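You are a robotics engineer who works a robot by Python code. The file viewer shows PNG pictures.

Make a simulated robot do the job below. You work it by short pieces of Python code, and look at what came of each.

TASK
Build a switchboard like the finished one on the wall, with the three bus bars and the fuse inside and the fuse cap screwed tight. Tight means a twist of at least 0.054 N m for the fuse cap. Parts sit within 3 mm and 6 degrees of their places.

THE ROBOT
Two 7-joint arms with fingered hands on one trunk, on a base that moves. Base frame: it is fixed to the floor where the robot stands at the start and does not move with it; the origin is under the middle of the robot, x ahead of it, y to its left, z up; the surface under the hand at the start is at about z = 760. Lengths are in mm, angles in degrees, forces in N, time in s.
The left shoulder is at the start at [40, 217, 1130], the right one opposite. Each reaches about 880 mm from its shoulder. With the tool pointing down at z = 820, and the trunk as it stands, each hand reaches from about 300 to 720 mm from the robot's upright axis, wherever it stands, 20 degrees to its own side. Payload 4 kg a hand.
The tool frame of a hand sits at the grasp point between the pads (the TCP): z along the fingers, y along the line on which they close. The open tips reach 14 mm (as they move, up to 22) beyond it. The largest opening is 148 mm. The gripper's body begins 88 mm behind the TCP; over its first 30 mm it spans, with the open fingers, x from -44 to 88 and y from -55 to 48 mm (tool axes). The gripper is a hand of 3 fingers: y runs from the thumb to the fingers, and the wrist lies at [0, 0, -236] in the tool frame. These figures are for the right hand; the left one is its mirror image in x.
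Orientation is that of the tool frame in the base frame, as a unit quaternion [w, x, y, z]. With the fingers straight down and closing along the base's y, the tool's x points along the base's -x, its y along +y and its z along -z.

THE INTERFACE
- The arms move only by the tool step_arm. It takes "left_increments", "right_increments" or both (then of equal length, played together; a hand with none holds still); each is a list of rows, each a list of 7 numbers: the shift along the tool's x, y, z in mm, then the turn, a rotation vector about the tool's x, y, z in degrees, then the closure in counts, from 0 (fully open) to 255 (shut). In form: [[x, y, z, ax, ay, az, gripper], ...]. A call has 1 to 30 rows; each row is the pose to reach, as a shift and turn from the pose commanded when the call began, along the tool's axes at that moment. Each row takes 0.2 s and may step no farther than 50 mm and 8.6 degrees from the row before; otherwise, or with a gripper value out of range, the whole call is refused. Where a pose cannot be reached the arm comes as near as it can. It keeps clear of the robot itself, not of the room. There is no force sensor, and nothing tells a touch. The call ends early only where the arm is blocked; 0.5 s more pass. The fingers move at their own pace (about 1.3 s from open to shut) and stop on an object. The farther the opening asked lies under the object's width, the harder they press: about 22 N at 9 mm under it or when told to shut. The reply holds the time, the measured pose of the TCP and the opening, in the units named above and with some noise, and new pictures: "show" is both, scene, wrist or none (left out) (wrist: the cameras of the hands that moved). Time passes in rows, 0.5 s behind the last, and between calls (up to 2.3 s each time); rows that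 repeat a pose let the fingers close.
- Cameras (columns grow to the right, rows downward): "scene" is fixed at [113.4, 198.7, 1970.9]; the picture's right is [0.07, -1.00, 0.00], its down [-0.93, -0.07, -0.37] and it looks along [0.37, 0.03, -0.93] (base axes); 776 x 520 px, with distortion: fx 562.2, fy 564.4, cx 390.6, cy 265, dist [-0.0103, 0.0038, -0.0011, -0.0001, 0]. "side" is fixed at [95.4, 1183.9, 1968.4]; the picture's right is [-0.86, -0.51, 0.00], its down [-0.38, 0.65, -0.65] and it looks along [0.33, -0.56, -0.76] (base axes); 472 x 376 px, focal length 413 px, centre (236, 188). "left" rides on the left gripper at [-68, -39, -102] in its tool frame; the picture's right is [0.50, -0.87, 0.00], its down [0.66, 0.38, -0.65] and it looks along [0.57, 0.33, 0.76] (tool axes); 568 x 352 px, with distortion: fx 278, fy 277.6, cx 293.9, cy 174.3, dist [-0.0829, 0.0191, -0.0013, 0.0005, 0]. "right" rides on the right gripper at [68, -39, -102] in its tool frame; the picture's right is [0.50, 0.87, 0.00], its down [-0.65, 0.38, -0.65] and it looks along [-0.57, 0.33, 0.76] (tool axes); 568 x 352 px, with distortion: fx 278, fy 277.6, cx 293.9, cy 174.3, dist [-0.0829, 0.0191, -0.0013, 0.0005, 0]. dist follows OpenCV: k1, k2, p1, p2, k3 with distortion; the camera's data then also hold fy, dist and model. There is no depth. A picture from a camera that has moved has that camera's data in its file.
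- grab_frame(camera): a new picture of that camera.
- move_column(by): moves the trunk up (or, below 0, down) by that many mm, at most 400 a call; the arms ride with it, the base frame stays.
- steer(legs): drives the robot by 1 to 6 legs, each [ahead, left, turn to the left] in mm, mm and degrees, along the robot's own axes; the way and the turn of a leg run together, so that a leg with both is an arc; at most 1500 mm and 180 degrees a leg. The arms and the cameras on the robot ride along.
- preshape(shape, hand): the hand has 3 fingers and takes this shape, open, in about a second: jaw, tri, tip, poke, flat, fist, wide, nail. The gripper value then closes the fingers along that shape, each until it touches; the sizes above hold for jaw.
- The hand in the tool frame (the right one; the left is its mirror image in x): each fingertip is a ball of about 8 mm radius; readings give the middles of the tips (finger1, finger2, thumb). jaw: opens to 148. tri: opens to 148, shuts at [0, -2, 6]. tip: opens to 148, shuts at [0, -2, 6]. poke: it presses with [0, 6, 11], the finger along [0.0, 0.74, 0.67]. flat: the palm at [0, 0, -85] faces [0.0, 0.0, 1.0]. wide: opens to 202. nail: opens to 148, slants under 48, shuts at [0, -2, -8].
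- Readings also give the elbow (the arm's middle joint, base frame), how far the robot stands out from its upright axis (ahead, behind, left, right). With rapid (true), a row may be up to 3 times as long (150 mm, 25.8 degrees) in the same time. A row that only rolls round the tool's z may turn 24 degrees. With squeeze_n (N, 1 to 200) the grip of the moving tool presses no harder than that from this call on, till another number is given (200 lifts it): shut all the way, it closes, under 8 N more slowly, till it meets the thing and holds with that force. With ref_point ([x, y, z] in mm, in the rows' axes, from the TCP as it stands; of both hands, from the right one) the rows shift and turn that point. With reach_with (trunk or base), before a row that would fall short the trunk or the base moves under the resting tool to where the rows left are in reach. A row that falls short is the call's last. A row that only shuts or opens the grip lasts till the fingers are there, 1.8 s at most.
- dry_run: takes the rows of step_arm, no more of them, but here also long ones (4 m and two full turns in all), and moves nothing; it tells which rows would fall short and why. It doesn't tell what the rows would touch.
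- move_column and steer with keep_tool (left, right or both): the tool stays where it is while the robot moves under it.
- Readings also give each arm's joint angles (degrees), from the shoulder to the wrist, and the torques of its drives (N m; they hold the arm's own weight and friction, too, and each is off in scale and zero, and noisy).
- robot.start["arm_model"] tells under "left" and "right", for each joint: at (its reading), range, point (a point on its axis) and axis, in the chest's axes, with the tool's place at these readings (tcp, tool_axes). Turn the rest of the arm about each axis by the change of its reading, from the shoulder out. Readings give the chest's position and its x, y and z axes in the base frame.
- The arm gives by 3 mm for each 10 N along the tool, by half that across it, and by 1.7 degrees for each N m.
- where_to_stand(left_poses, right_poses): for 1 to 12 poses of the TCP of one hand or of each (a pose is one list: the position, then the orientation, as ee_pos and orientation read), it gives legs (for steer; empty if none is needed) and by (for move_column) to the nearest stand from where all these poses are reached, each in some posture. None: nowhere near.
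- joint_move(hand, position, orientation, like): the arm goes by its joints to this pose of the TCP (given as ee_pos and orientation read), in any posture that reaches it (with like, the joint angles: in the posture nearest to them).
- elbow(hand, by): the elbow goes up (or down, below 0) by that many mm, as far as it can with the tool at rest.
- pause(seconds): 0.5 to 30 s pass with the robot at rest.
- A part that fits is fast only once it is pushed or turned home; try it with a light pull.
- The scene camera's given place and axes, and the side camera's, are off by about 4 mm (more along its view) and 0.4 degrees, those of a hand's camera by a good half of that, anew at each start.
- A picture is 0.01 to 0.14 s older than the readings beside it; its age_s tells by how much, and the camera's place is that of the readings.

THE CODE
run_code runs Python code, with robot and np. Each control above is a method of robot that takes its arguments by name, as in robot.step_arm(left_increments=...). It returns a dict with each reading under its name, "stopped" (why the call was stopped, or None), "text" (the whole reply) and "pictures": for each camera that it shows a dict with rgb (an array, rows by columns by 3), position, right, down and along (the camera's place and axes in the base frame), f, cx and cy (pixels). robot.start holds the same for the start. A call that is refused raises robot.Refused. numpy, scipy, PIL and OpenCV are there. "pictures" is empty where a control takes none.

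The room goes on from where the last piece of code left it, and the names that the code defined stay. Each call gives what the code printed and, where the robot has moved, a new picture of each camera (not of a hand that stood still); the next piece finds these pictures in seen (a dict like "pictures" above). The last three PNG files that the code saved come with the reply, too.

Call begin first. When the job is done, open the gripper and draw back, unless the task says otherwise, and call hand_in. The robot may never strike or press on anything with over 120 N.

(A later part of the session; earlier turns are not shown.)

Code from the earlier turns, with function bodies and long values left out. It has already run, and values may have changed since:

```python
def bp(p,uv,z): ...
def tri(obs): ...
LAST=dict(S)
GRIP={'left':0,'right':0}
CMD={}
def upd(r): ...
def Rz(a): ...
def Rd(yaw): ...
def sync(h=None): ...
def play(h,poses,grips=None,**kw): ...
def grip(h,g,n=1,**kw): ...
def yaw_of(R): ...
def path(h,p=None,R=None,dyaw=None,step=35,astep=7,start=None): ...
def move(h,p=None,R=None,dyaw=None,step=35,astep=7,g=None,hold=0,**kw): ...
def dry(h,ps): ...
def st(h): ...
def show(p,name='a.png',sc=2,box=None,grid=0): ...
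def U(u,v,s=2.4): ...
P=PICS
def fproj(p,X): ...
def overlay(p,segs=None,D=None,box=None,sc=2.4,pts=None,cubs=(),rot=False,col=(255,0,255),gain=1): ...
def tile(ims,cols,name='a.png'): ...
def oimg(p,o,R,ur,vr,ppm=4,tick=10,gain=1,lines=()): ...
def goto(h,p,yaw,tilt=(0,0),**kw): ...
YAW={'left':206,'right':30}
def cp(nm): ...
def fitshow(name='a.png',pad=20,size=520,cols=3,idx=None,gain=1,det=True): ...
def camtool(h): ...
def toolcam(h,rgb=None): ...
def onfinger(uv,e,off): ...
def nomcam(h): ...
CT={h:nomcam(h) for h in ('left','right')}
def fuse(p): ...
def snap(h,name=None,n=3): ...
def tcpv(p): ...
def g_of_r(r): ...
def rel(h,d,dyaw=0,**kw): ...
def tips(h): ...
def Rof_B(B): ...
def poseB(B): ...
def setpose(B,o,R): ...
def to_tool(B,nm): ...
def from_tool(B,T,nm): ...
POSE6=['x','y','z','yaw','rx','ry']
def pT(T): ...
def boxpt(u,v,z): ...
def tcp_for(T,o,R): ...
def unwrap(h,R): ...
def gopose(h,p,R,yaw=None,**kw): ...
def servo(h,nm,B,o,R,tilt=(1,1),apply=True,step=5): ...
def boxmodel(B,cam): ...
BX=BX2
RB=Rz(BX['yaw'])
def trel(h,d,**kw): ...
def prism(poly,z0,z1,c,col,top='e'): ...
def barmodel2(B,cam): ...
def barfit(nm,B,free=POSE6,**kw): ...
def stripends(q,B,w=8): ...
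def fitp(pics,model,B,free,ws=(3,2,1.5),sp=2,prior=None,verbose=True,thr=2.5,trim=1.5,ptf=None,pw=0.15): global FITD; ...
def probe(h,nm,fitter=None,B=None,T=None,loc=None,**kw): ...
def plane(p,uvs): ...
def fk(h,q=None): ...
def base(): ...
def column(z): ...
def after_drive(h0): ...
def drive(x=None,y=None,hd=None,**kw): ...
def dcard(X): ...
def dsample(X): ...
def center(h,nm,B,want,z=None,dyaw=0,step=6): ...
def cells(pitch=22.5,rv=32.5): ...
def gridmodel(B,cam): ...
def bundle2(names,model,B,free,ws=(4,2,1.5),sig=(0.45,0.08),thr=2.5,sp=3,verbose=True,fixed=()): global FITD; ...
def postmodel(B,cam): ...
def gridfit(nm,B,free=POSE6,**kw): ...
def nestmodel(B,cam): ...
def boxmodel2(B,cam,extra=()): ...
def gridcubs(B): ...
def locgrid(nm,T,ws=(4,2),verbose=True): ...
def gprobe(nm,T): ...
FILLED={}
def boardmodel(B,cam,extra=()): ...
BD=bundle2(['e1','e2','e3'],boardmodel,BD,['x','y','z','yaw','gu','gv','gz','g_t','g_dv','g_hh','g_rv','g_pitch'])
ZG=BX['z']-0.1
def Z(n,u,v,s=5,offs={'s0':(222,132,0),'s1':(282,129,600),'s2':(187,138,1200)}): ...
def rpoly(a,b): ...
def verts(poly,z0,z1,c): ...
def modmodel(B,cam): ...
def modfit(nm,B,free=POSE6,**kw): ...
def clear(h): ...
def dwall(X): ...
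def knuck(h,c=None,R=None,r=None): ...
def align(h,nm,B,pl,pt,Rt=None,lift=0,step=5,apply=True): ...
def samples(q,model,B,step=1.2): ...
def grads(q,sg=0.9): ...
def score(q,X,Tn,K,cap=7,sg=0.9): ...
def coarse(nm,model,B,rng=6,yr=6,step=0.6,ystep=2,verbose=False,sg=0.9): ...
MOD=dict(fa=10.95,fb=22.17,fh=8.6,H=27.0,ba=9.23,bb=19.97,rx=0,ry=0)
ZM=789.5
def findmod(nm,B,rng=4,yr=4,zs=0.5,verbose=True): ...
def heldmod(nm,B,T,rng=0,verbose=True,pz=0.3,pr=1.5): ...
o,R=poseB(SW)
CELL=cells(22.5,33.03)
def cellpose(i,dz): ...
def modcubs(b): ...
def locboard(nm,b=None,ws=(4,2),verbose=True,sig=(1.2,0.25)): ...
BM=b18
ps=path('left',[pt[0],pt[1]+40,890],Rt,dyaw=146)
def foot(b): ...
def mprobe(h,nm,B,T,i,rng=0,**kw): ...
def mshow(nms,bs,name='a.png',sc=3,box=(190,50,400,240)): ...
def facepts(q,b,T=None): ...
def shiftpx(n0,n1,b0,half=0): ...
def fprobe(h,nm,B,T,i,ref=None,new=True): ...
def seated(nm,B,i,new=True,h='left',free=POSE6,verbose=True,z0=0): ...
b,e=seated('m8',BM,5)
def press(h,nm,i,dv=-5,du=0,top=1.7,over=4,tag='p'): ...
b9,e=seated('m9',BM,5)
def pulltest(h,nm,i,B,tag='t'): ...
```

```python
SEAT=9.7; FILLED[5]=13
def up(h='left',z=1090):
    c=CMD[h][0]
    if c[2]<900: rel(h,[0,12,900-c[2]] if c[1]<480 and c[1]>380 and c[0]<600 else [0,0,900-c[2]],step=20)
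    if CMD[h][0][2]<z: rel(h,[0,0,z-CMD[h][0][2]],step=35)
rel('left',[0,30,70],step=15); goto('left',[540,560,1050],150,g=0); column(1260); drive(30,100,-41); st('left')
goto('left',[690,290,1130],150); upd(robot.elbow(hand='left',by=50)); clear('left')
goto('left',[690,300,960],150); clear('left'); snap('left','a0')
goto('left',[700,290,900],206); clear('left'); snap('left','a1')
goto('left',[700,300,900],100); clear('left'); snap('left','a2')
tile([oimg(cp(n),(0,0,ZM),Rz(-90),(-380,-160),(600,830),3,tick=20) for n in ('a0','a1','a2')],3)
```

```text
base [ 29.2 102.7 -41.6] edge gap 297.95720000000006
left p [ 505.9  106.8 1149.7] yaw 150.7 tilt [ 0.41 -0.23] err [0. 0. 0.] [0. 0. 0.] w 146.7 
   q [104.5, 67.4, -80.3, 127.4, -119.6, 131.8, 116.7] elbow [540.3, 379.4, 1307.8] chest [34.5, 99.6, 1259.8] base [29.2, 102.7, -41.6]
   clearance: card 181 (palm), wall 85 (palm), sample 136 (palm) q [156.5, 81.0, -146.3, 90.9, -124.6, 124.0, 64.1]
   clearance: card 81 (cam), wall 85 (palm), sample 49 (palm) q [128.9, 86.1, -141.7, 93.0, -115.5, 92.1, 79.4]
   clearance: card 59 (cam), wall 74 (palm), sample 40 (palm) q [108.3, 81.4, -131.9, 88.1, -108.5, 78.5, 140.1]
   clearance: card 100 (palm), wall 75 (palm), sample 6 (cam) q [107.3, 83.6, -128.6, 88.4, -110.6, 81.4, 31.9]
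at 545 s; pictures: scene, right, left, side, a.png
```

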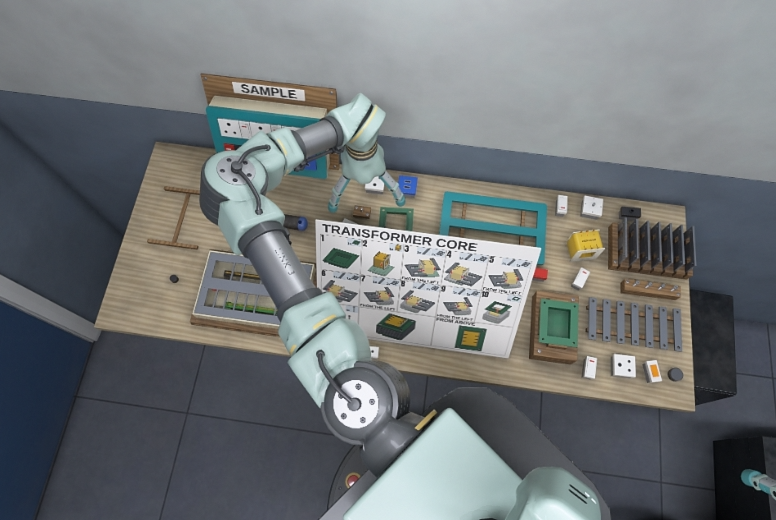

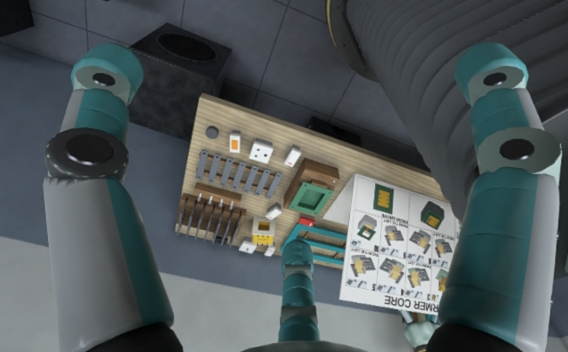

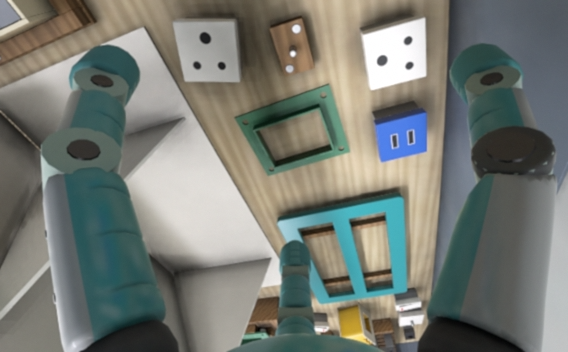

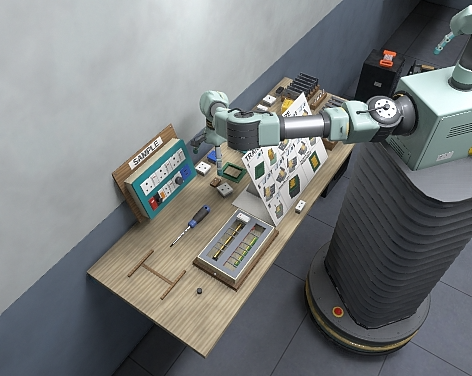

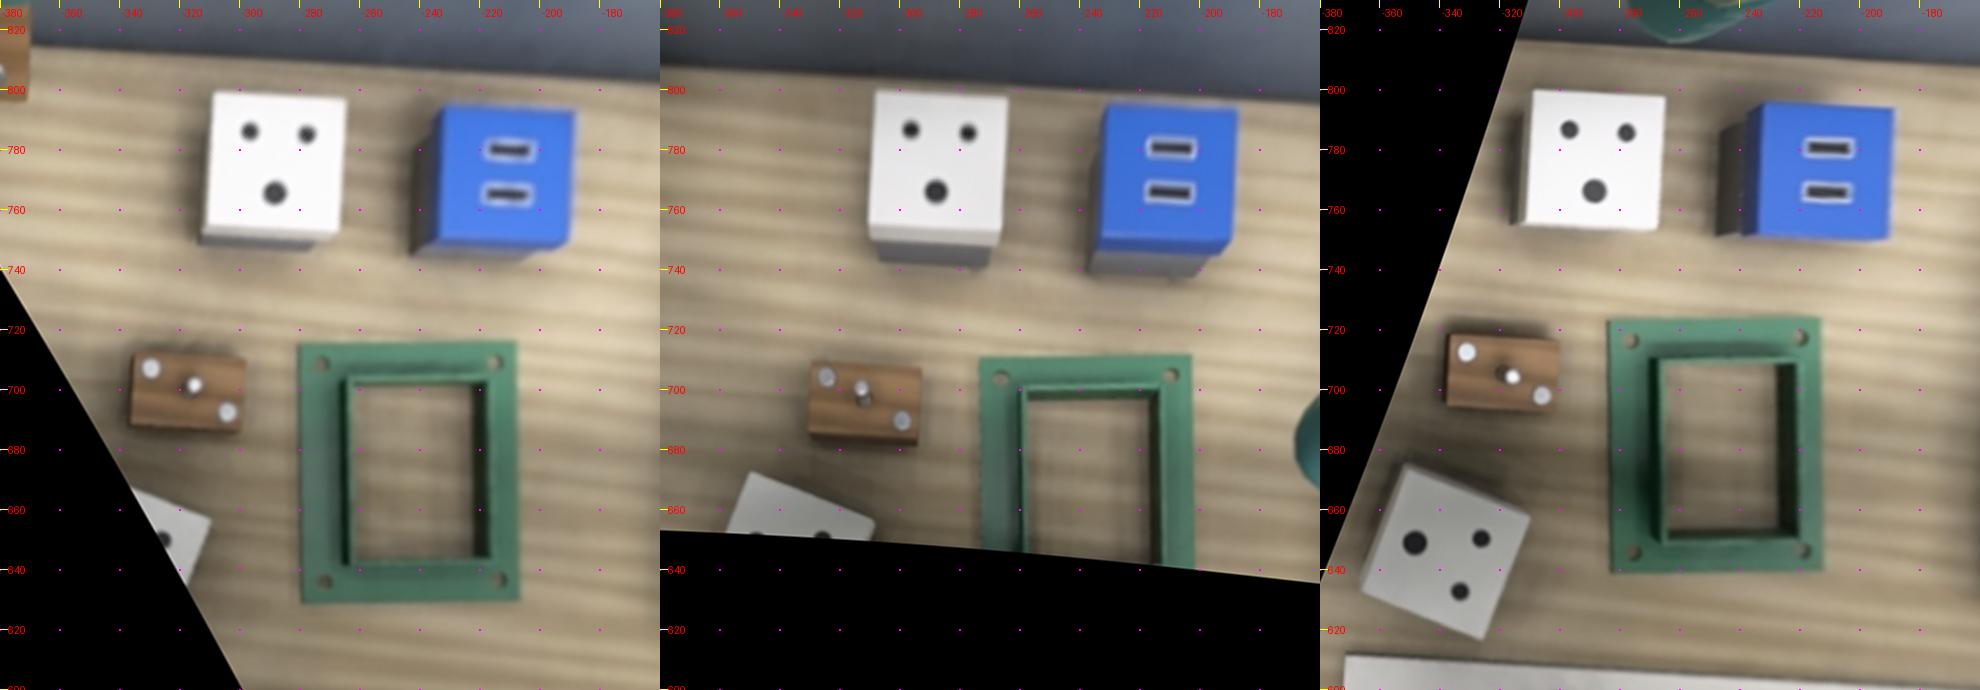

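```python
def handclear(h,poses,r=None):
    worst={}
    rr=8+74*(1-GRIP[h]/255) if r is None else r
    for c,R in poses:
        parts={'wrist':(np.array([c-R[:,2]*236,c-R[:,2]*181]),50),'palm':(c-R[:,2]*np.array([[95],[120]]),50),'cam':((c+R@CT[h][0])[None],18),'knuck':(knuck(h,c,R,max(rr,np.mean([np.hypot(*t[:2]) for t in LAST[h+'_fingertips']]))),10)}
        for ob,f in (('card',dcard),('wall',dwall),('sample',dsample)):
            for n,(X,rad) in parts.items():
                d=f(X).min()-rad
                if d<worst.get(ob,(1e9,))[0]: worst[ob]=(round(float(d),1),n)
    return worst
MINCL=[4]
def move(h,p=None,R=None,dyaw=None,step=35,astep=7,g=None,hold=0,**kw):
    ps=path(h,p,R,dyaw,step,astep); w=handclear(h,path(h,p,R,dyaw,10,5)); w0=handclear(h,[CMD[h]])
    if any(w[k][0]<MINCL[0] and w[k][0]<w0[k][0]-0.5 for k in w):
        YAW[h]=unwrap(h,CMD[h][1]) if not dyaw else YAW[h]-dyaw; raise RuntimeError('too near: %s'%w)
    ps=ps+[ps[-1]]*hold
    r=play(h,ps,None if g is None else [g]*len(ps),**kw)
    if r['stopped']: YAW[h]=unwrap(h,CMD[h][1]); raise RuntimeError('stopped: '+str(r['stopped']))
    return r
SO=dict(MOD,type='socket',n=2,ev=11,er=4,pu=9.5,pv=-9.3,pr=3,hz=0.2)
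SA=dict(SO,x=776.5,y=288,z=ZM,yaw=87.3); SB=dict(SO,x=646,y=338,z=ZM,yaw=-21.5)
UB=dict(MOD,type='usb',n=2,pu=8.3,pv=7.5,pr=3.5,hz=0.4,x=772.5,y=210,z=ZM,yaw=-92.5,fcol=(-.6,0,.8))
SA=bundle2(['a0','a1','a2'],modmodel,SA,['x','y','z','yaw','fa','fb','ev','er','pu','pv','pr','fh','H'],ws=(3,2,1.5),sp=1.5); fitshow(size=300,pad=8,name='a.png')
SO.update({k:SA[k] for k in ('ev','er','pu','pv','pr')}); SB.update({k:SA[k] for k in ('ev','er','pu','pv','pr')})
SB=modfit('a2',SB,['x','y','yaw'],ws=(4,2))
UB=modfit(['a0','a1','a2'],UB,['x','y','z','yaw','pu','pv','pr'],ws=(3,2,1.5)); fitshow(size=300,pad=8,name='b.png')
```

```text
bundle n [178, 167, 272] med [0.16, 0.07, 0.21] x=777.00(0.50) y=287.30(0.36) z=787.88(0.91) yaw=86.74(0.12) fa=11.06(0.09) fb=22.42(0.10) ev=10.68(0.22) er=4.16(0.18) pu=9.59(0.25) pv=-9.87(0.44) pr=3.00(0.23) fh=8.42(0.17) H=27.02(0.34) max dx [0.14 0.07 0.48 0.05 0.08 0.  ]
fit n [334] med [0.23] x=644.80(0.04) y=337.97(0.04) yaw=-21.47(0.12)
fit n [203, 270, 303] med [0.3, 0.21, 0.17] x=773.18(0.06) y=209.80(0.08) z=787.94(0.12) yaw=-92.25(0.11) pu=8.82(0.10) pv=7.45(0.06) pr=3.90(0.06)
at 545 s; pictures: a.png, b.png
```

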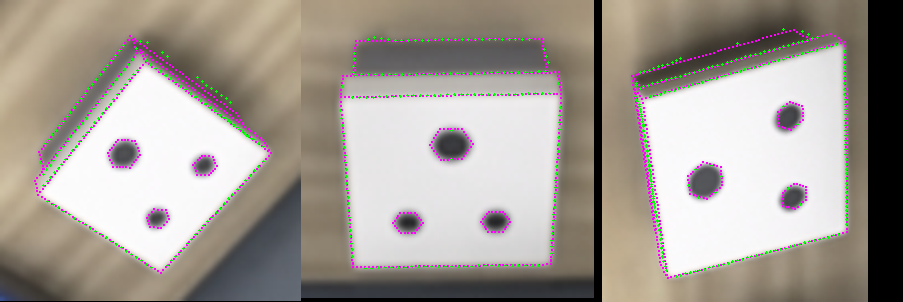

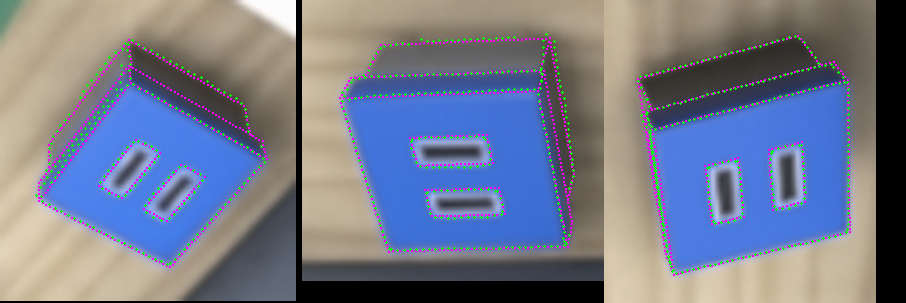

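```python
def pickmod(h,B,yaw,tag,yc=None,zc=2.5,rel_yaw=-90,hover=22,sq=12,rclose=None,rng=4):
    """fingers on the module's top and bottom ends, thumb on its left (rel_yaw=-90) or right (+90)"""
    n=B['n']; yc=(5.0 if n==1 else -2.0) if yc is None else yc; rclose=(11.5 if n==1 else 8) if rclose is None else rclose
    o,R=poseB(B); Rg=Rd(B['yaw']+270+(rel_yaw+90))
    gopose(h,o-Rg@np.array([0,yc,zc])+[0,0,hover],Rg,yaw=yaw,step=15); grip(h,g_of_r(38),2); clear(h)
    snap(h,tag+'0'); b=findmod(tag+'0',B,rng=rng,zs=0.8)
    align(h,tag+'0',b,(0,0,0),(0,yc,zc),Rd(b['yaw']+270+(rel_yaw+90)),lift=6); rel(h,[0,0,-6],step=3); snap(h,tag+'1'); b=findmod(tag+'1',b,rng=2,yr=2,zs=0.8); T=to_tool(b,tag+'1'); pT(T); clear(h)
    if abs(T[0][0])>1.8 or abs(T[0][1]-yc)>1.5 or abs(T[0][2]-zc)>1.2:
        align(h,tag+'1',b,(0,0,0),(0,yc,zc)); snap(h,tag+'1'); b=findmod(tag+'1',b,rng=2,yr=2,zs=0.8); T=to_tool(b,tag+'1'); pT(T)
    grip(h,g_of_r(rclose),3,squeeze_n=5); grip(h,g_of_r(rclose),3,squeeze_n=sq); tips(h); snap(h,tag+'2'); b,T=heldmod(tag+'2',b,T,rng=5)
    rel(h,[0,0,15],step=4); snap(h,tag+'3'); b,T=heldmod(tag+'3',b,T,rng=2); tips(h)
    q=cp(tag+'3'); s,k,c=modmodel(b,q['position'])
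    tile([show(tag+j,None,2.4,(190,50,400,240)) for j in '12']+[overlay(q,s[[x is not None for x in k]],None,(190,50,400,240),2.4,cubs=c)],3)
    return b,T
goto('left',[670,290,900],150,g=g_of_r(38)); clear('left'); upd(robot.elbow(hand='left',by=-70)); clear('left')
goto('left',[665,315,880],220); clear('left')
o,R=poseB(SB); ps=path('left',o+[0,0,25],Rd(248.5),dyaw=28.5); print(dry('left',ps+path('left',o+[0,0,2],start=ps[-1])))
```

```text
Traceback (most recent call last):
  File "code85", line 16, in <module>
    goto('left',[670,290,900],150,g=g_of_r(38)); clear('left'); upd(robot.elbow(hand='left',by=-70)); clear('left')
    ~~~~^^^^^^^^^^^^^^^^^^^^^^^^^^^^^^^^^^^^^^^
  File "code13", line 5, in goto
    return move(h,p,R,dyaw=d,**kw)
  File "code84", line 16, in move
    YAW[h]=unwrap(h,CMD[h][1]) if not dyaw else YAW[h]-dyaw; raise RuntimeError('too near: %s'%w)
                                                             ^^^^^^^^^^^^^^^^^^^^^^^^^^^^^^^^^^^^
RuntimeError: too near: {'card': (65.4, 'cam'), 'wall': (40.8, 'knuck'), 'sample': (-1.7, 'knuck')}
at 545 s; pictures: none, as the robot has not moved
```

```python
grip('left',g_of_r(38),3); goto('left',[670,285,900],100); goto('left',[670,290,900],150); clear('left'); upd(robot.elbow(hand='left',by=-70)); clear('left')
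goto('left',[665,315,880],220); clear('left')
o,R=poseB(SB); ps=path('left',o+[0,0,25],Rd(248.5),dyaw=28.5); print(dry('left',ps+path('left',o+[0,0,2],start=ps[-1])))
```

```text
clearance: card 63 (cam), wall 104 (palm), sample 57 (palm) q [103.4, 86.7, -122.7, 96.6, -115.6, 83.8, 87.3]
   clearance: card 63 (cam), wall 104 (palm), sample 57 (palm) q [103.4, 86.6, -122.7, 96.6, -115.5, 83.8, 87.3]
   clearance: card 39 (cam), wall 110 (wrist), sample 40 (palm) q [95.6, 88.9, -118.4, 95.7, -114.7, 79.8, 155.8]
every row is in reach
left fingertips at the last pose, as now bent (base frame): [[650.0, 300.0, 785.0], [674.0, 362.0, 785.0], [608.0, 352.0, 786.0]]
at 556 s; pictures: scene, left, side
```

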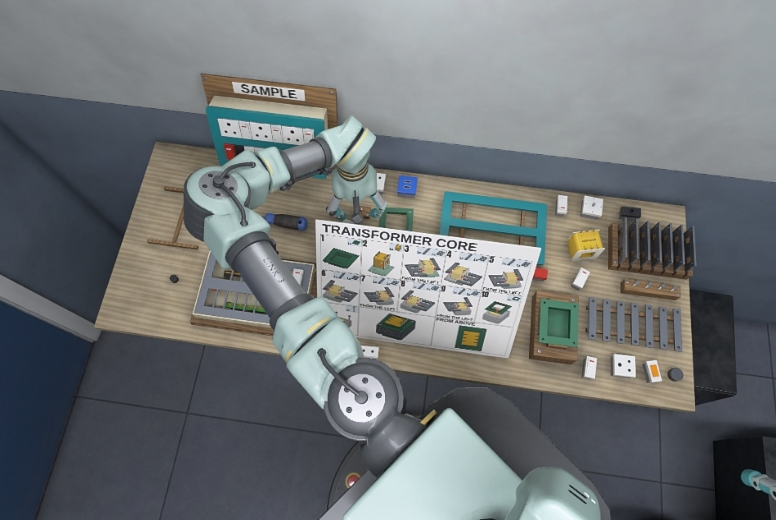

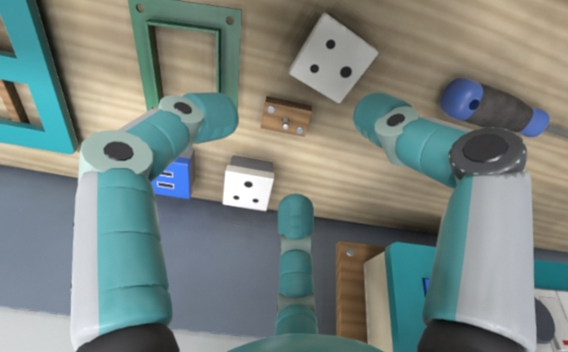

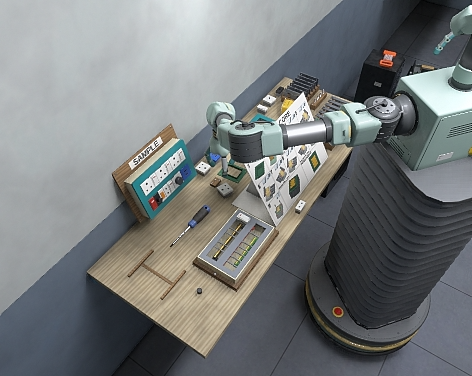

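```python
print('gusset tips',bp(cp('a2'),[(184,118),(176,271)],766), bp(cp('v1'),U(662,386,2.2),766))
print('gusset edge',tri([(cp('m1'),U(487,503)),(cp('v1'),U(662,386,2.2))]))
goto('left',[655,330,860],235); clear('left'); print(LAST['left_elbow']); goto('left',[647,337,835],248.5); clear('left'); st('left')
```

```text
gusset tips [[582.54 288.76 766.  ]
 [402.9   53.78 766.  ]] [579.43 287.23 766.  ]
gusset edge (array([584.19, 280.58, 756.52]), [[-0.4, -0.2], [0.2, 0.0]])
   clearance: card 45 (cam), wall 122 (palm), sample 37 (palm) q [92.6, 90.3, -119.1, 95.9, -113.7, 75.1, 171.6]
[465.0, 496.1, 1223.2]
   clearance: card 46 (fore), wall 123 (wrist), sample 32 (palm) q [124.9, 94.0, -147.5, 95.2, -114.2, 79.6, 173.4]
left p [648.9 337.7 844.6] yaw -117.6 tilt [-1.88 -2.21] err [1.9 0.7 9.6] [-2.31  1.76 -6.08] w 61.0 
   q [124.9, 94.0, -147.5, 95.2, -114.2, 79.6, 173.4] elbow [448.8, 506.6, 1189.4] chest [35.3, 100.6, 1215.2] base [29.2, 102.7, -41.7]
at 562 s; pictures: scene, left, side
```

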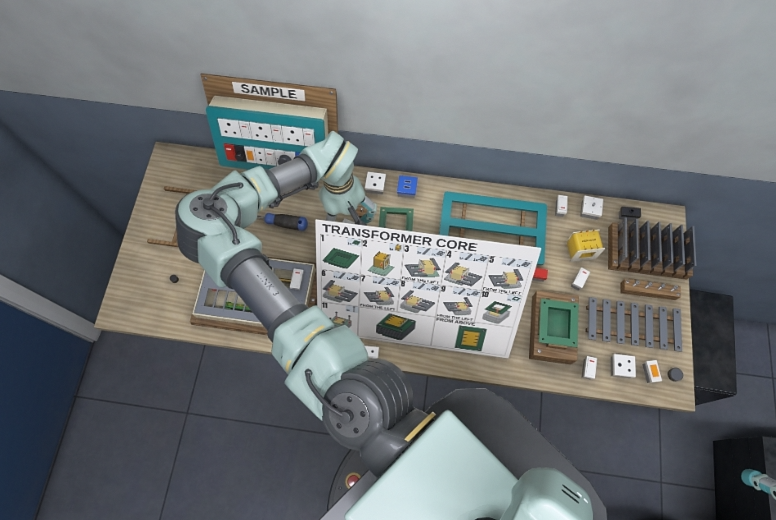

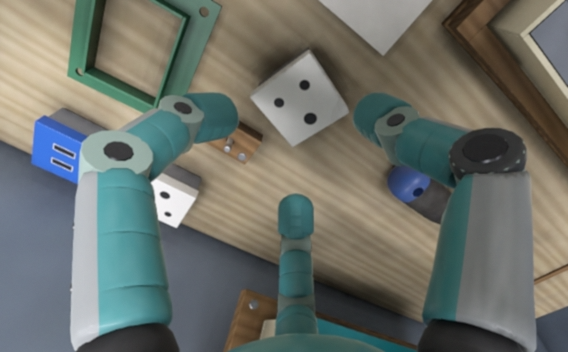

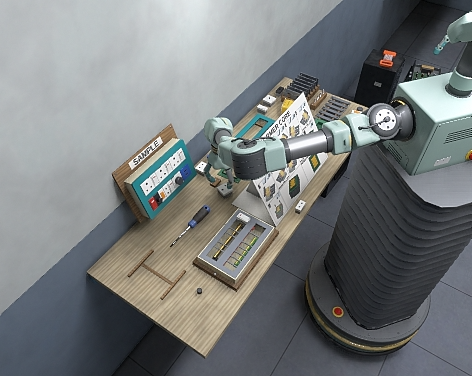

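```python
sync('left'); YAW['left']=unwrap('left',CMD['left'][1]); goto('left',[660,320,900],215); clear('left'); goto('left',[670,300,1100],150); st('left')
goto('left',[600,330,1130],60); column(1250); drive(42,330,-36); st('left')
goto('left',[580,520,1130],-60); clear('left'); goto('left',[655,360,1100],-111.5); clear('left'); st('left')
```

```text
clearance: card 22 (cam), wall 117 (palm), sample 46 (palm) q [123.3, 93.4, -136.3, 99.2, -121.7, 92.4, 146.1]
left p [ 670.8  301.6 1099.6] yaw 150.3 tilt [-0.08  0.14] err [ 0.8  1.6 -0.4] [0.14 0.08 0.34] w 61.0 
   q [129.8, 87.1, -109.5, 95.2, -141.8, 142.2, 54.6] elbow [478.2, 478.8, 1239.7] chest [34.9, 99.8, 1218.1] base [29.2, 102.7, -41.6]
base [ 39.3 332.2 -35.5] edge gap 305.2992
left p [ 585.4  618.5 1162. ] yaw 66.2 tilt [-0.03 -0.16] err [0. 0. 0.] [0. 0. 0.] w 61.0 
   q [91.7, 95.7, -61.7, 108.4, -155.2, 165.0, -48.2] elbow [403.2, 788.0, 1263.1] chest [46.0, 330.8, 1249.0] base [39.3, 332.2, -35.5]
   clearance: card 186 (palm), wall 209 (palm), sample 202 (palm) q [82.0, 85.9, -57.5, 117.0, -137.6, 146.2, -140.0]
   clearance: card 137 (palm), wall 123 (palm), sample 118 (palm) q [100.0, 60.8, -87.5, 97.4, -127.7, 124.8, -172.1]
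left p [ 656.6  359.7 1101.3] yaw -111.3 tilt [0.09 0.06] err [ 1.6 -0.3  1.3] [ 0.06 -0.09  0.22] w 61.0 
   q [100.0, 60.8, -87.5, 97.4, -127.7, 124.8, -172.1] elbow [542.8, 612.2, 1285.4] chest [46.1, 327.6, 1246.4] base [39.3, 332.0, -35.5]
at 581 s; pictures: scene, right, left, side
```

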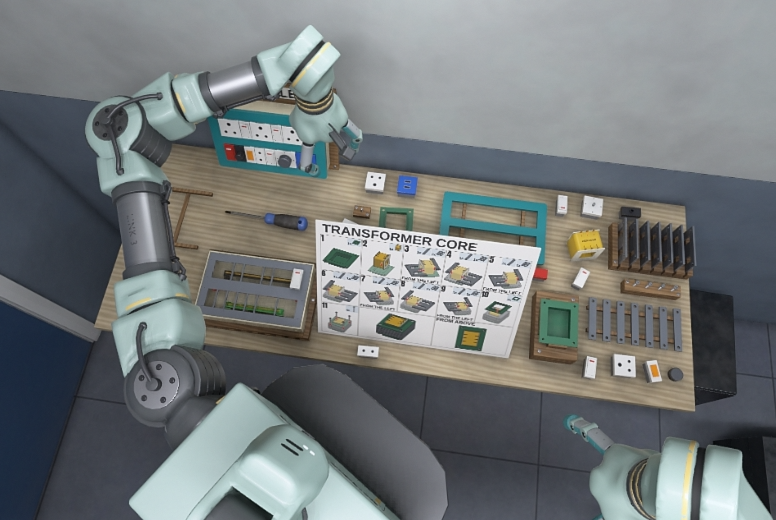

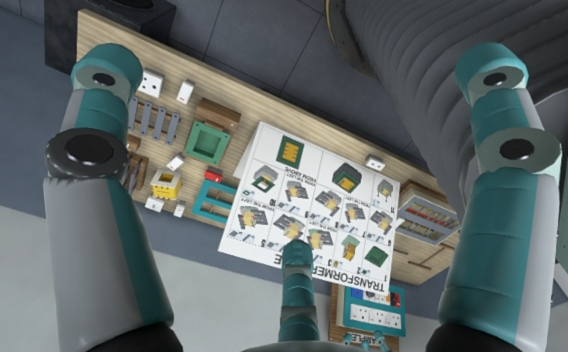

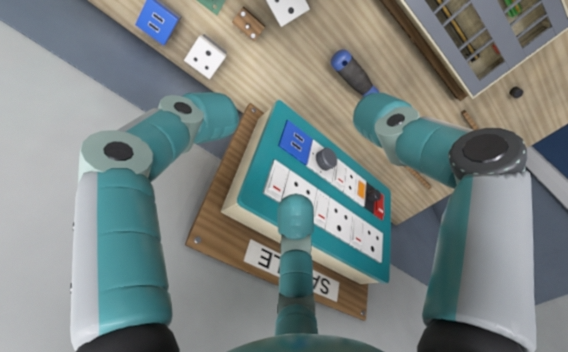

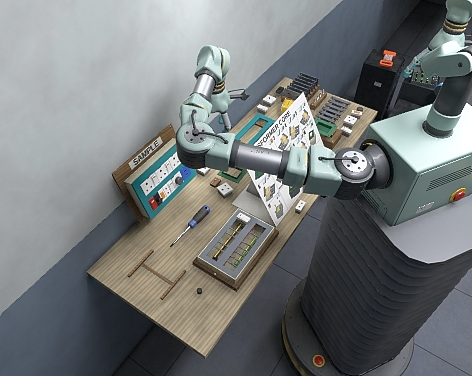

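```python
for z in (1000,920,850):
    goto('left',[660,345,z],-111.5); clear('left')
BM,TM=pickmod('left',SB,-111.5,'sb')
```

```text
clearance: card 64 (cam), wall 118 (palm), sample 65 (palm) q [86.2, 59.6, -86.3, 97.3, -127.8, 110.3, -163.9]
   clearance: card 31 (cam), wall 118 (palm), sample 43 (palm) q [76.2, 58.4, -86.3, 94.8, -128.6, 99.2, -159.4]
   clearance: card 55 (wrist), wall 119 (palm), sample 25 (palm) q [68.0, 55.8, -86.5, 90.1, -129.3, 89.8, -156.6]
   clearance: card 33 (fore), wall 132 (palm), sample 31 (palm) q [64.1, 53.6, -86.7, 89.1, -130.7, 85.8, -153.1]
fit n [431] med [0.24] x=644.38(0.05) y=337.32(0.04) yaw=-21.58(0.08) z=789.33(0.11)
fit n [483] med [0.33] x=644.97(0.04) y=337.89(0.04) yaw=-21.57(0.07) z=789.20(0.09)
   in tool: o [-1.07 -2.34  1.74] rot [-0.11 -0.12 90.3 ]
   clearance: card 27 (fore), wall 131 (palm), sample 24 (palm) q [61.8, 52.3, -86.8, 86.2, -130.5, 82.9, -153.7]
  w 48.4 tips [[-27.2, 15.0, 5.8], [27.3, 14.5, 5.1], [0.5, -29.9, 4.9]] r [31.06 30.91 29.9 ] tcp-cmd [-0.08  0.54 -0.37]
fit n [348] med [0.21] x=645.30(0.05) y=338.95(0.04) z=789.87(0.09) yaw=-20.88(0.09) rx=0.38(0.10) ry=0.21(0.16)
   in tool: o [-0.03 -2.34  0.97] rot [ 0.3   0.14 90.92]
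fit n [337] med [0.17] x=644.41(0.05) y=337.38(0.04) z=806.81(0.09) yaw=-20.84(0.10) rx=0.53(0.10) ry=1.18(0.18)
   in tool: o [-0.25 -2.02  0.68] rot [ 0.4   1.03 91.03]
  w 47.9 tips [[-27.2, 15.0, 5.8], [27.9, 16.4, 5.0], [0.5, -29.9, 4.9]] r [31.06 32.36 29.9 ] tcp-cmd [-0.28 -0.76  0.23]
at 593 s; pictures: scene, left, side, a.png
```

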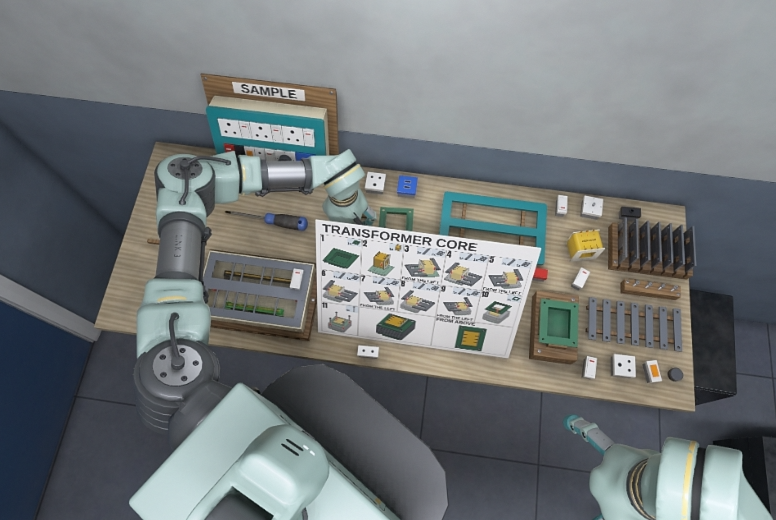

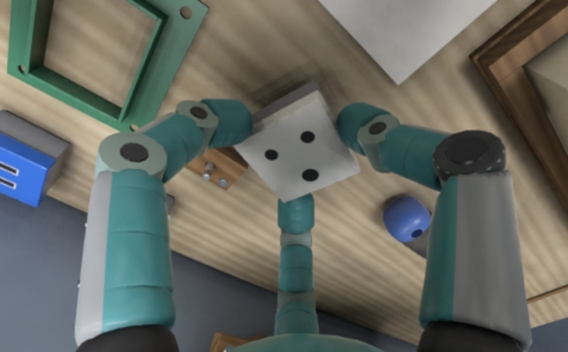

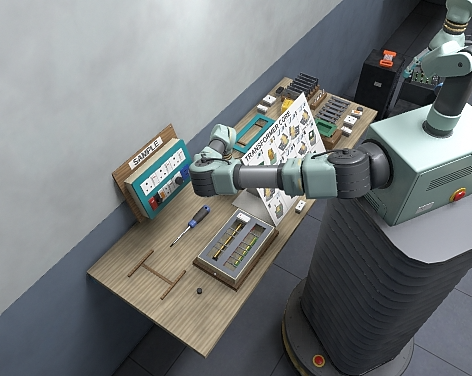

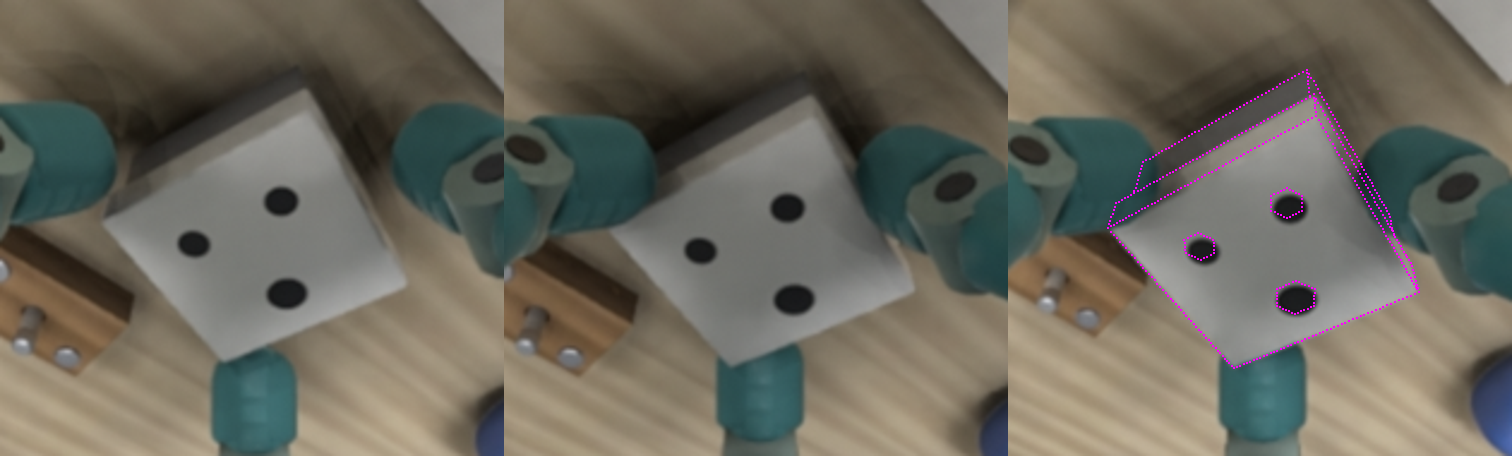

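```python
b=modfit(['sb0','sb1'],dict(SB,x=644.7,y=337.6,z=789.3),['x','y','yaw','z','ev','er','pu','pv','pr'],ws=(2,1.5,1.5),prior=dict(z=.3))
for d_ in (SO,SA,BM): d_.update({k:b[k] for k in ('ev','er','pu','pv','pr')})
b=findmod('sb1',b,rng=1,yr=0); pT(to_tool(b,'sb1')); heldmod('sb2',BM,TM); BM,TM=heldmod('sb3',BM,TM)
goto('left',[655,342,850],-111.5,step=15); goto('left',[660,345,1000],-111.5,step=25); goto('left',[660,360,1090],-100,step=25); clear('left')
goto('left',[560,560,1080],20); goto('left',[510,560,930],150); clear('left')
def cellpose(i,dz):
    u,v,n=CELL[i]; return boxpt(u,v,ZG+MOD['H']+dz),RB
def insert(h,B,T,i,ref,tag,yaw=176.6,depth=None,hover=10):
    pt,Rt=tcp_for(T,*cellpose(i,hover+6)); gopose(h,[pt[0],pt[1]+10,max(pt[2]+15,min(CMD[h][0][2],900))],Rt,yaw=yaw); gopose(h,pt,Rt,step=10); clear(h)
    b,e,d,s=fprobe(h,tag+'a',B,T,i,ref)
    if np.abs(s).max()>1.2: print('moved in the hand'); mshow([tag+'a'],[b],sc=4); return None
    servo(h,tag+'a',b,*cellpose(i,4.5)); b,e,d,s=fprobe(h,tag+'b',B,T,i,ref)
    for k in range(3):
        rel(h,-RB@np.array([e[0],e[1],e[2]-1.2])*[1,1,1] if k==0 else -RB@np.array([e[0],e[1],e[2]-1.2])*0.8,step=1.5); b,e,d,s=fprobe(h,tag+'c',B,T,i,ref)
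        if np.abs(e[:2]).max()<0.3: break
    d0=d; r2=tag+'c'; ok=True
    for k,dz in enumerate([2.2,2,4,4,2.5]):
        rel(h,-RB@np.array([e[0]*0.6,e[1]*0.6,dz]),step=1.5); b,e,d,s=fprobe(h,tag+'d%d'%k,B,T,i,r2)
        if np.abs(s).max()>1.5 or d[2]-d0[2]>1.3: ok=e[2]<-9; print('resistance at foot',e[2]); break
    mshow([tag+'c',tag+'d%d'%k],[from_tool(B,T,tag+'c'),b],sc=3.4)
    return ok,e,d[2]-d0[2]
res=insert('left',BM,TM,4,'sb3','i4')
```

```text
fit n [462, 502] med [0.59, 0.32] x=644.75(0.03) y=337.75(0.03) yaw=-21.58(0.06) z=789.35(0.07) ev=11.16(0.09) er=4.15(0.06) pu=9.55(0.05) pv=-8.95(0.06) pr=3.10(0.04)
fit n [509] med [0.31] x=645.01(0.04) y=337.89(0.04) yaw=-21.55(0.07) z=789.20(0.08)
   in tool: o [-1.06 -2.31  1.74] rot [-0.11 -0.12 90.33]
fit n [375] med [0.23] x=645.28(0.05) y=338.88(0.04) z=790.05(0.09) yaw=-20.79(0.09) rx=0.29(0.10) ry=0.45(0.15)
   in tool: o [-0.1  -2.34  0.79] rot [ 0.21  0.38 91.01]
fit n [368] med [0.19] x=644.40(0.05) y=337.37(0.04) z=806.89(0.09) yaw=-20.80(0.09) rx=0.43(0.10) ry=1.27(0.17)
   in tool: o [-0.26 -2.03  0.59] rot [ 0.31  1.13 91.07]
   clearance: card 128 (palm), wall 119 (palm), sample 106 (palm) q [98.6, 60.7, -87.7, 96.5, -127.4, 123.2, -160.7]
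   clearance: card 139 (palm), wall 282 (palm), sample 200 (palm) q [83.3, 100.0, -101.6, 132.4, -128.5, 90.7, 102.6]
   clearance: card 43 (palm), wall 274 (palm), sample 169 (palm) q [73.3, 80.0, -106.6, 128.0, -135.7, 77.3, 152.8]
i4a vis-cmd [ 0.94  0.78 -0.68] foot [ 0.9   0.78 15.32] yaw 0.0 rx -0.0 ry 0.1 slip px [-2.17  0.58] cc 0.90
moved in the hand
at 611 s; pictures: scene, left, side, a.png
```

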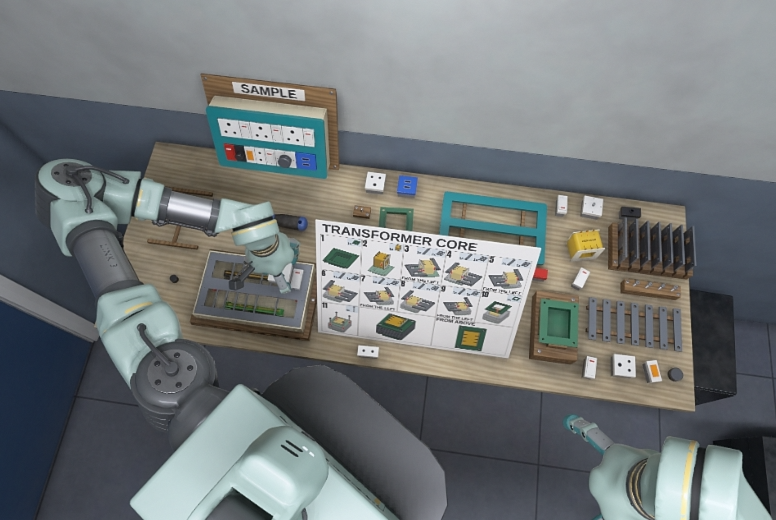

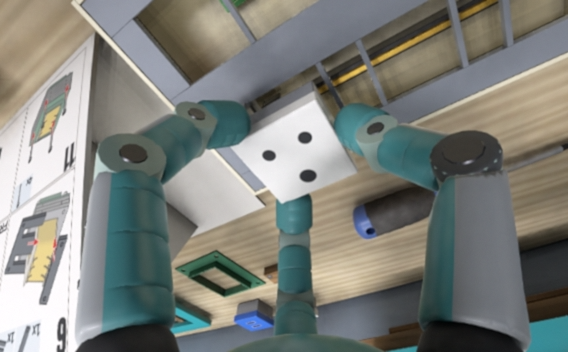

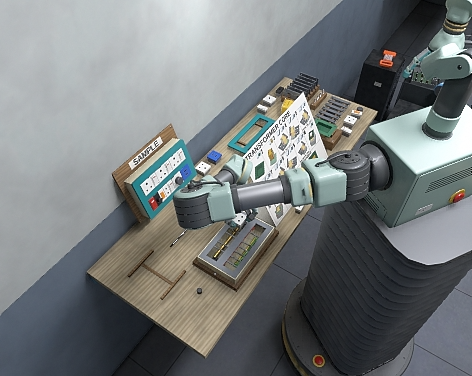

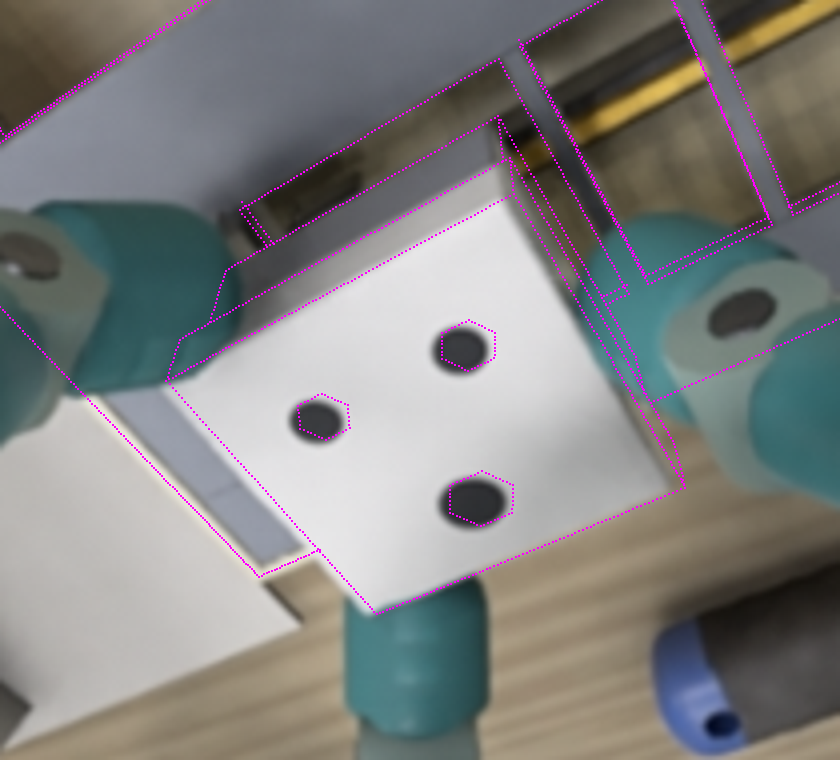

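```python
def slipT(h,T,s):
    q=toolcam(h); X=T[0]; J=np.array([(fproj(q,X+d)-fproj(q,X)) for d in (np.array([1.,0,0]),np.array([0,1.,0]))]).T
    return (X+np.r_[np.linalg.solve(J,s),0],T[1])
def fprobe(h,nm,B,T,i,ref=None,new=True):
    if new: snap(h,nm)
    s=shiftpx(ref,nm,from_tool(B,T,ref)) if ref else (np.zeros(2),1); T=slipT(h,T,s[0])
    b=from_tool(B,T,nm); locboard(nm,b,verbose=False); b=from_tool(B,T,nm); c,R=tcpv(nm); u,v,n=CELL[i]
    e=(foot(b)-boxpt(u,v,ZG))@RB; d=(c-P[nm]['cmd'][0])@RB
    print(nm,'vis-cmd',d,'foot',e,'yaw %.1f rx %.1f ry %.1f'%((b['yaw']-BX['yaw']+45)%90-45,b['rx'],b['ry']),'slip px',s[0],'cc %.2f'%s[1]); return b,e,d,s[0]
def insert(h,B,T,i,tag,yaw=176.6,hover=16,approach=True,flip=0):
    Rw=RB@Rz(flip); cpose=lambda dz:(cellpose(i,dz)[0],Rw)
    if approach:
        pt,Rt=tcp_for(T,*cpose(hover)); gopose(h,[pt[0],pt[1]+10,max(pt[2]+15,min(CMD[h][0][2],900))],Rt,yaw=yaw); gopose(h,pt,Rt,step=10); clear(h)
    ref=tag+'a'; snap(h,ref); B,T=heldmod(ref,B,T,rng=1.5,pz=0.15,pr=0.4); global INS; INS=dict(B=B,T=T,ref=ref)
    if B['_med']>0.4: mshow([ref],[B],sc=4); raise RuntimeError('poor fit')
    b,e,d,s=fprobe(h,ref,B,T,i,None,new=False)
    servo(h,ref,b,*cpose(4.5)); b,e,d,s=fprobe(h,tag+'b',B,T,i,ref)
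    for k in range(3):
        rel(h,-RB@np.array([e[0],e[1],e[2]-1.5])*(1 if k==0 else .8),step=1.5); b,e,d,s=fprobe(h,tag+'c',B,T,i,ref)
        if np.abs(e[:2]).max()<0.3: break
    d0=d; s0=s; ok=True; bc=b
    for k,dz in enumerate([2.5,2,4,4,2]):
        rel(h,-RB@np.array([e[0]*0.6,e[1]*0.6,dz]),step=1.5); b,e,d,s=fprobe(h,tag+'d%d'%k,B,T,i,ref)
        if np.abs(s-s0).max()>2 or d[2]-d0[2]>1.3: ok=e[2]<-9; print('resistance at foot',e[2]); break
        s0=s
    mshow([tag+'c',tag+'d%d'%k],[bc,b],sc=3.4); INS.update(last=tag+'d%d'%k,d0=d0,e=e,d=d)
    return ok
def finish(h,B,i,tag,dv=-5,du=0,top=1.7,fill=13,flip=0,yaw=176.6,over=2.0):
    rel(h,[0,0,max(0,INS['d'][2]-INS['d0'][2])],step=2); grip(h,g_of_r(37),3); rel(h,[0,0,18],step=6); gopose(h,CMD[h][0]+[0,5,0],Rd(yaw),yaw=yaw)
    FILLED[i]=fill; b,e=seated(tag+'e',B,i,h=h,z0=1.1,flip=flip); pc=CMD[h][0].copy()
    if e[2]>4: mshow([tag+'e'],[b],sc=4); raise RuntimeError('not down')
    press(h,tag+'e',i,dv=dv,du=du,top=top+1.6,over=over+1)
    grip(h,g_of_r(37),2); move(h,pc); b,e=seated(tag+'f',B,i,h=h,z0=1.1,flip=flip); DONE[i]=b
    q=cp(tag+'f'); s,k,c=modmodel(b,q['position']); tile([show(tag+'e',None,3,(190,40,400,220)),overlay(q,s[[x is not None for x in k]],None,(190,40,400,220),3,cubs=c)],2,'b.png')
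DONE={5:b9}
def seated(nm,B,i,new=True,h='left',free=POSE6,verbose=True,z0=0,flip=0):
    if new: snap(h,nm); locboard(nm,None,verbose=False)
    u,v,n=CELL[i]
    b=setpose(dict(B,body=0),boxpt(u,v,ZG+MOD['fh']+z0),RB@Rz(flip)); b['occ']=[c for j,c in zip(sorted(FILLED),boardmodel(BD,np.zeros(3))[2]) if j!=i]
    b=modfit(nm,b,free,ws=(4,2,1.5),prior=dict(x=.5,y=.5,z=3,rx=2,ry=2),verbose=False)
    e=(poseB(b)[0]-boxpt(u,v,ZG+MOD['fh']))@RB
    if verbose: print(nm,'cell',i,'offset',e,'yaw %.1f rx %.1f ry %.1f'%((b['yaw']-BX['yaw']+45)%90-45,b['rx'],b['ry']),'med %.2f n %d'%(b['_med'],b['_n']))
    return b,e
ok=insert('left',BM,TM,4,'i4',approach=False); print(ok)
```

```text
fit n [377] med [0.21] x=510.64(0.04) y=466.94(0.04) z=847.56(0.08) yaw=-93.29(0.09) rx=0.33(0.10) ry=-0.18(0.13)
   in tool: o [-0.26 -0.68  0.8 ] rot [ 0.51  0.84 91.09]
i4a vis-cmd [ 0.94  0.82 -0.56] foot [ 2.4   0.88 15.26] yaw -0.0 rx 0.2 ry -0.2 slip px [0. 0.] cc 1.00
   servo: err (box axes) [ 2.29  0.79 10.76] rot to go [-0.19  0.24  0.01]
i4b vis-cmd [ 0.89  1.31 -0.57] foot [0.1  0.64 4.49] yaw 0.0 rx 0.2 ry -0.3 slip px [0.   0.08] cc 0.95
i4c vis-cmd [ 0.74  1.   -0.66] foot [-0.15 -0.37  1.41] yaw 0.0 rx 0.2 ry -0.2 slip px [-0.08  0.  ] cc 0.95
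i4c vis-cmd [ 0.84  0.94 -1.09] foot [ 0.08 -0.14  1.04] yaw 0.0 rx 0.2 ry -0.3 slip px [-0.08  0.  ] cc 0.95
i4d0 vis-cmd [1.09 0.91 0.04] foot [ 0.24 -0.05 -0.32] yaw 0.0 rx 0.2 ry -0.3 slip px [0. 0.] cc 0.96
i4d1 vis-cmd [ 1.22  0.89 -0.09] foot [ 0.39  0.01 -2.45] yaw 0.1 rx 0.2 ry -0.2 slip px [-0.25  0.25] cc 0.95
i4d2 vis-cmd [ 1.24  0.74 -0.59] foot [ 0.29 -0.1  -6.94] yaw 0.0 rx 0.2 ry -0.2 slip px [-0.42  0.42] cc 0.93
i4d3 vis-cmd [ 1.44  0.7  -0.47] foot [  0.24  -0.14 -10.83] yaw 0.1 rx 0.2 ry -0.2 slip px [-0.33  0.25] cc 0.87
i4d4 vis-cmd [1.06 0.63 0.14] foot [  0.07  -0.03 -12.22] yaw 0.0 rx 0.2 ry -0.3 slip px [-0.83  0.67] cc 0.86
True
at 621 s; pictures: scene, left, side, a.png
```

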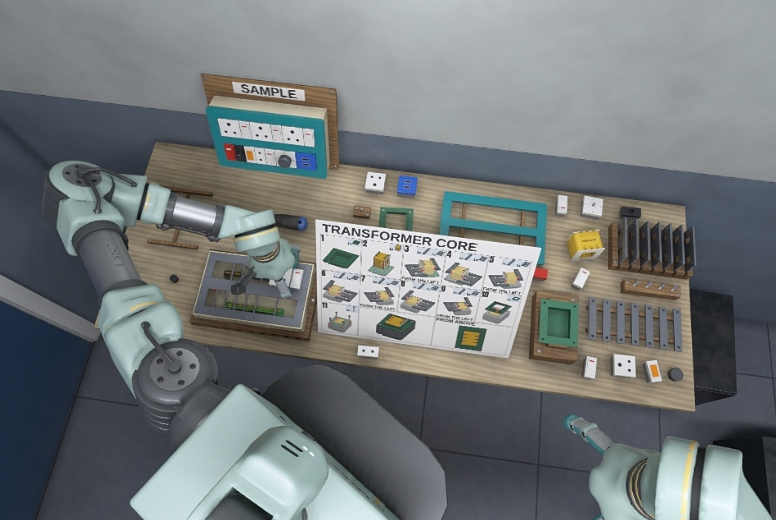

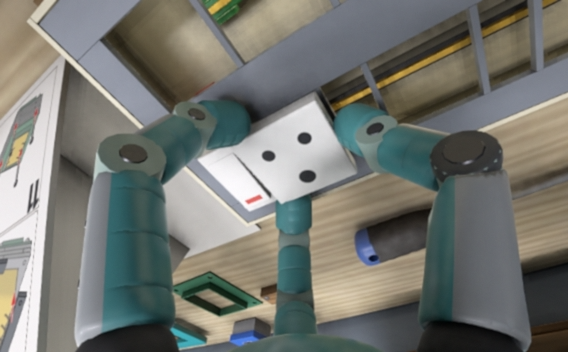

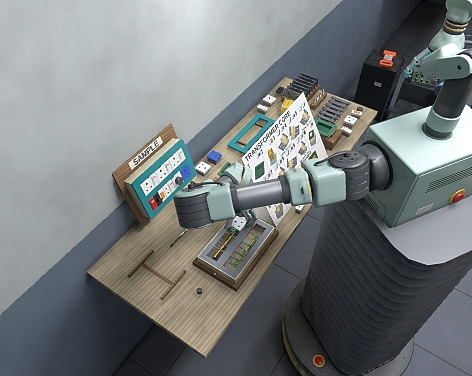

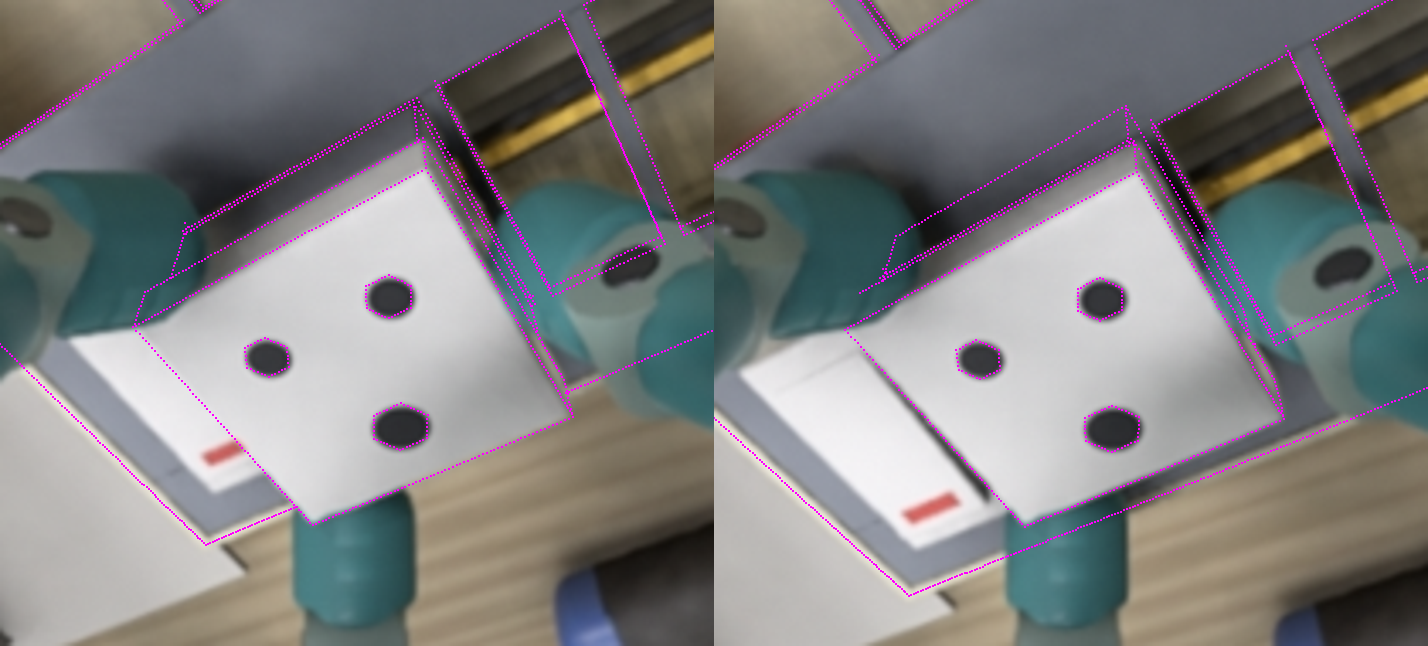

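```python
finish('left',INS['B'],4,'i4',dv=0,top=0,fill=10)
```

```text
i4e cell 4 offset [ 0.   -0.31  1.05] yaw 0.4 rx -0.4 ry 1.1 med 0.16 n 304
   press: hover 2.66 pressed at 0.66 (asked -3.0) tips z [5.3, 4.2, 5.9]
i4f cell 4 offset [-0.02  0.03  1.2 ] yaw 0.4 rx -0.5 ry 1.1 med 0.17 n 305
at 635 s; pictures: scene, left, side, b.png
```

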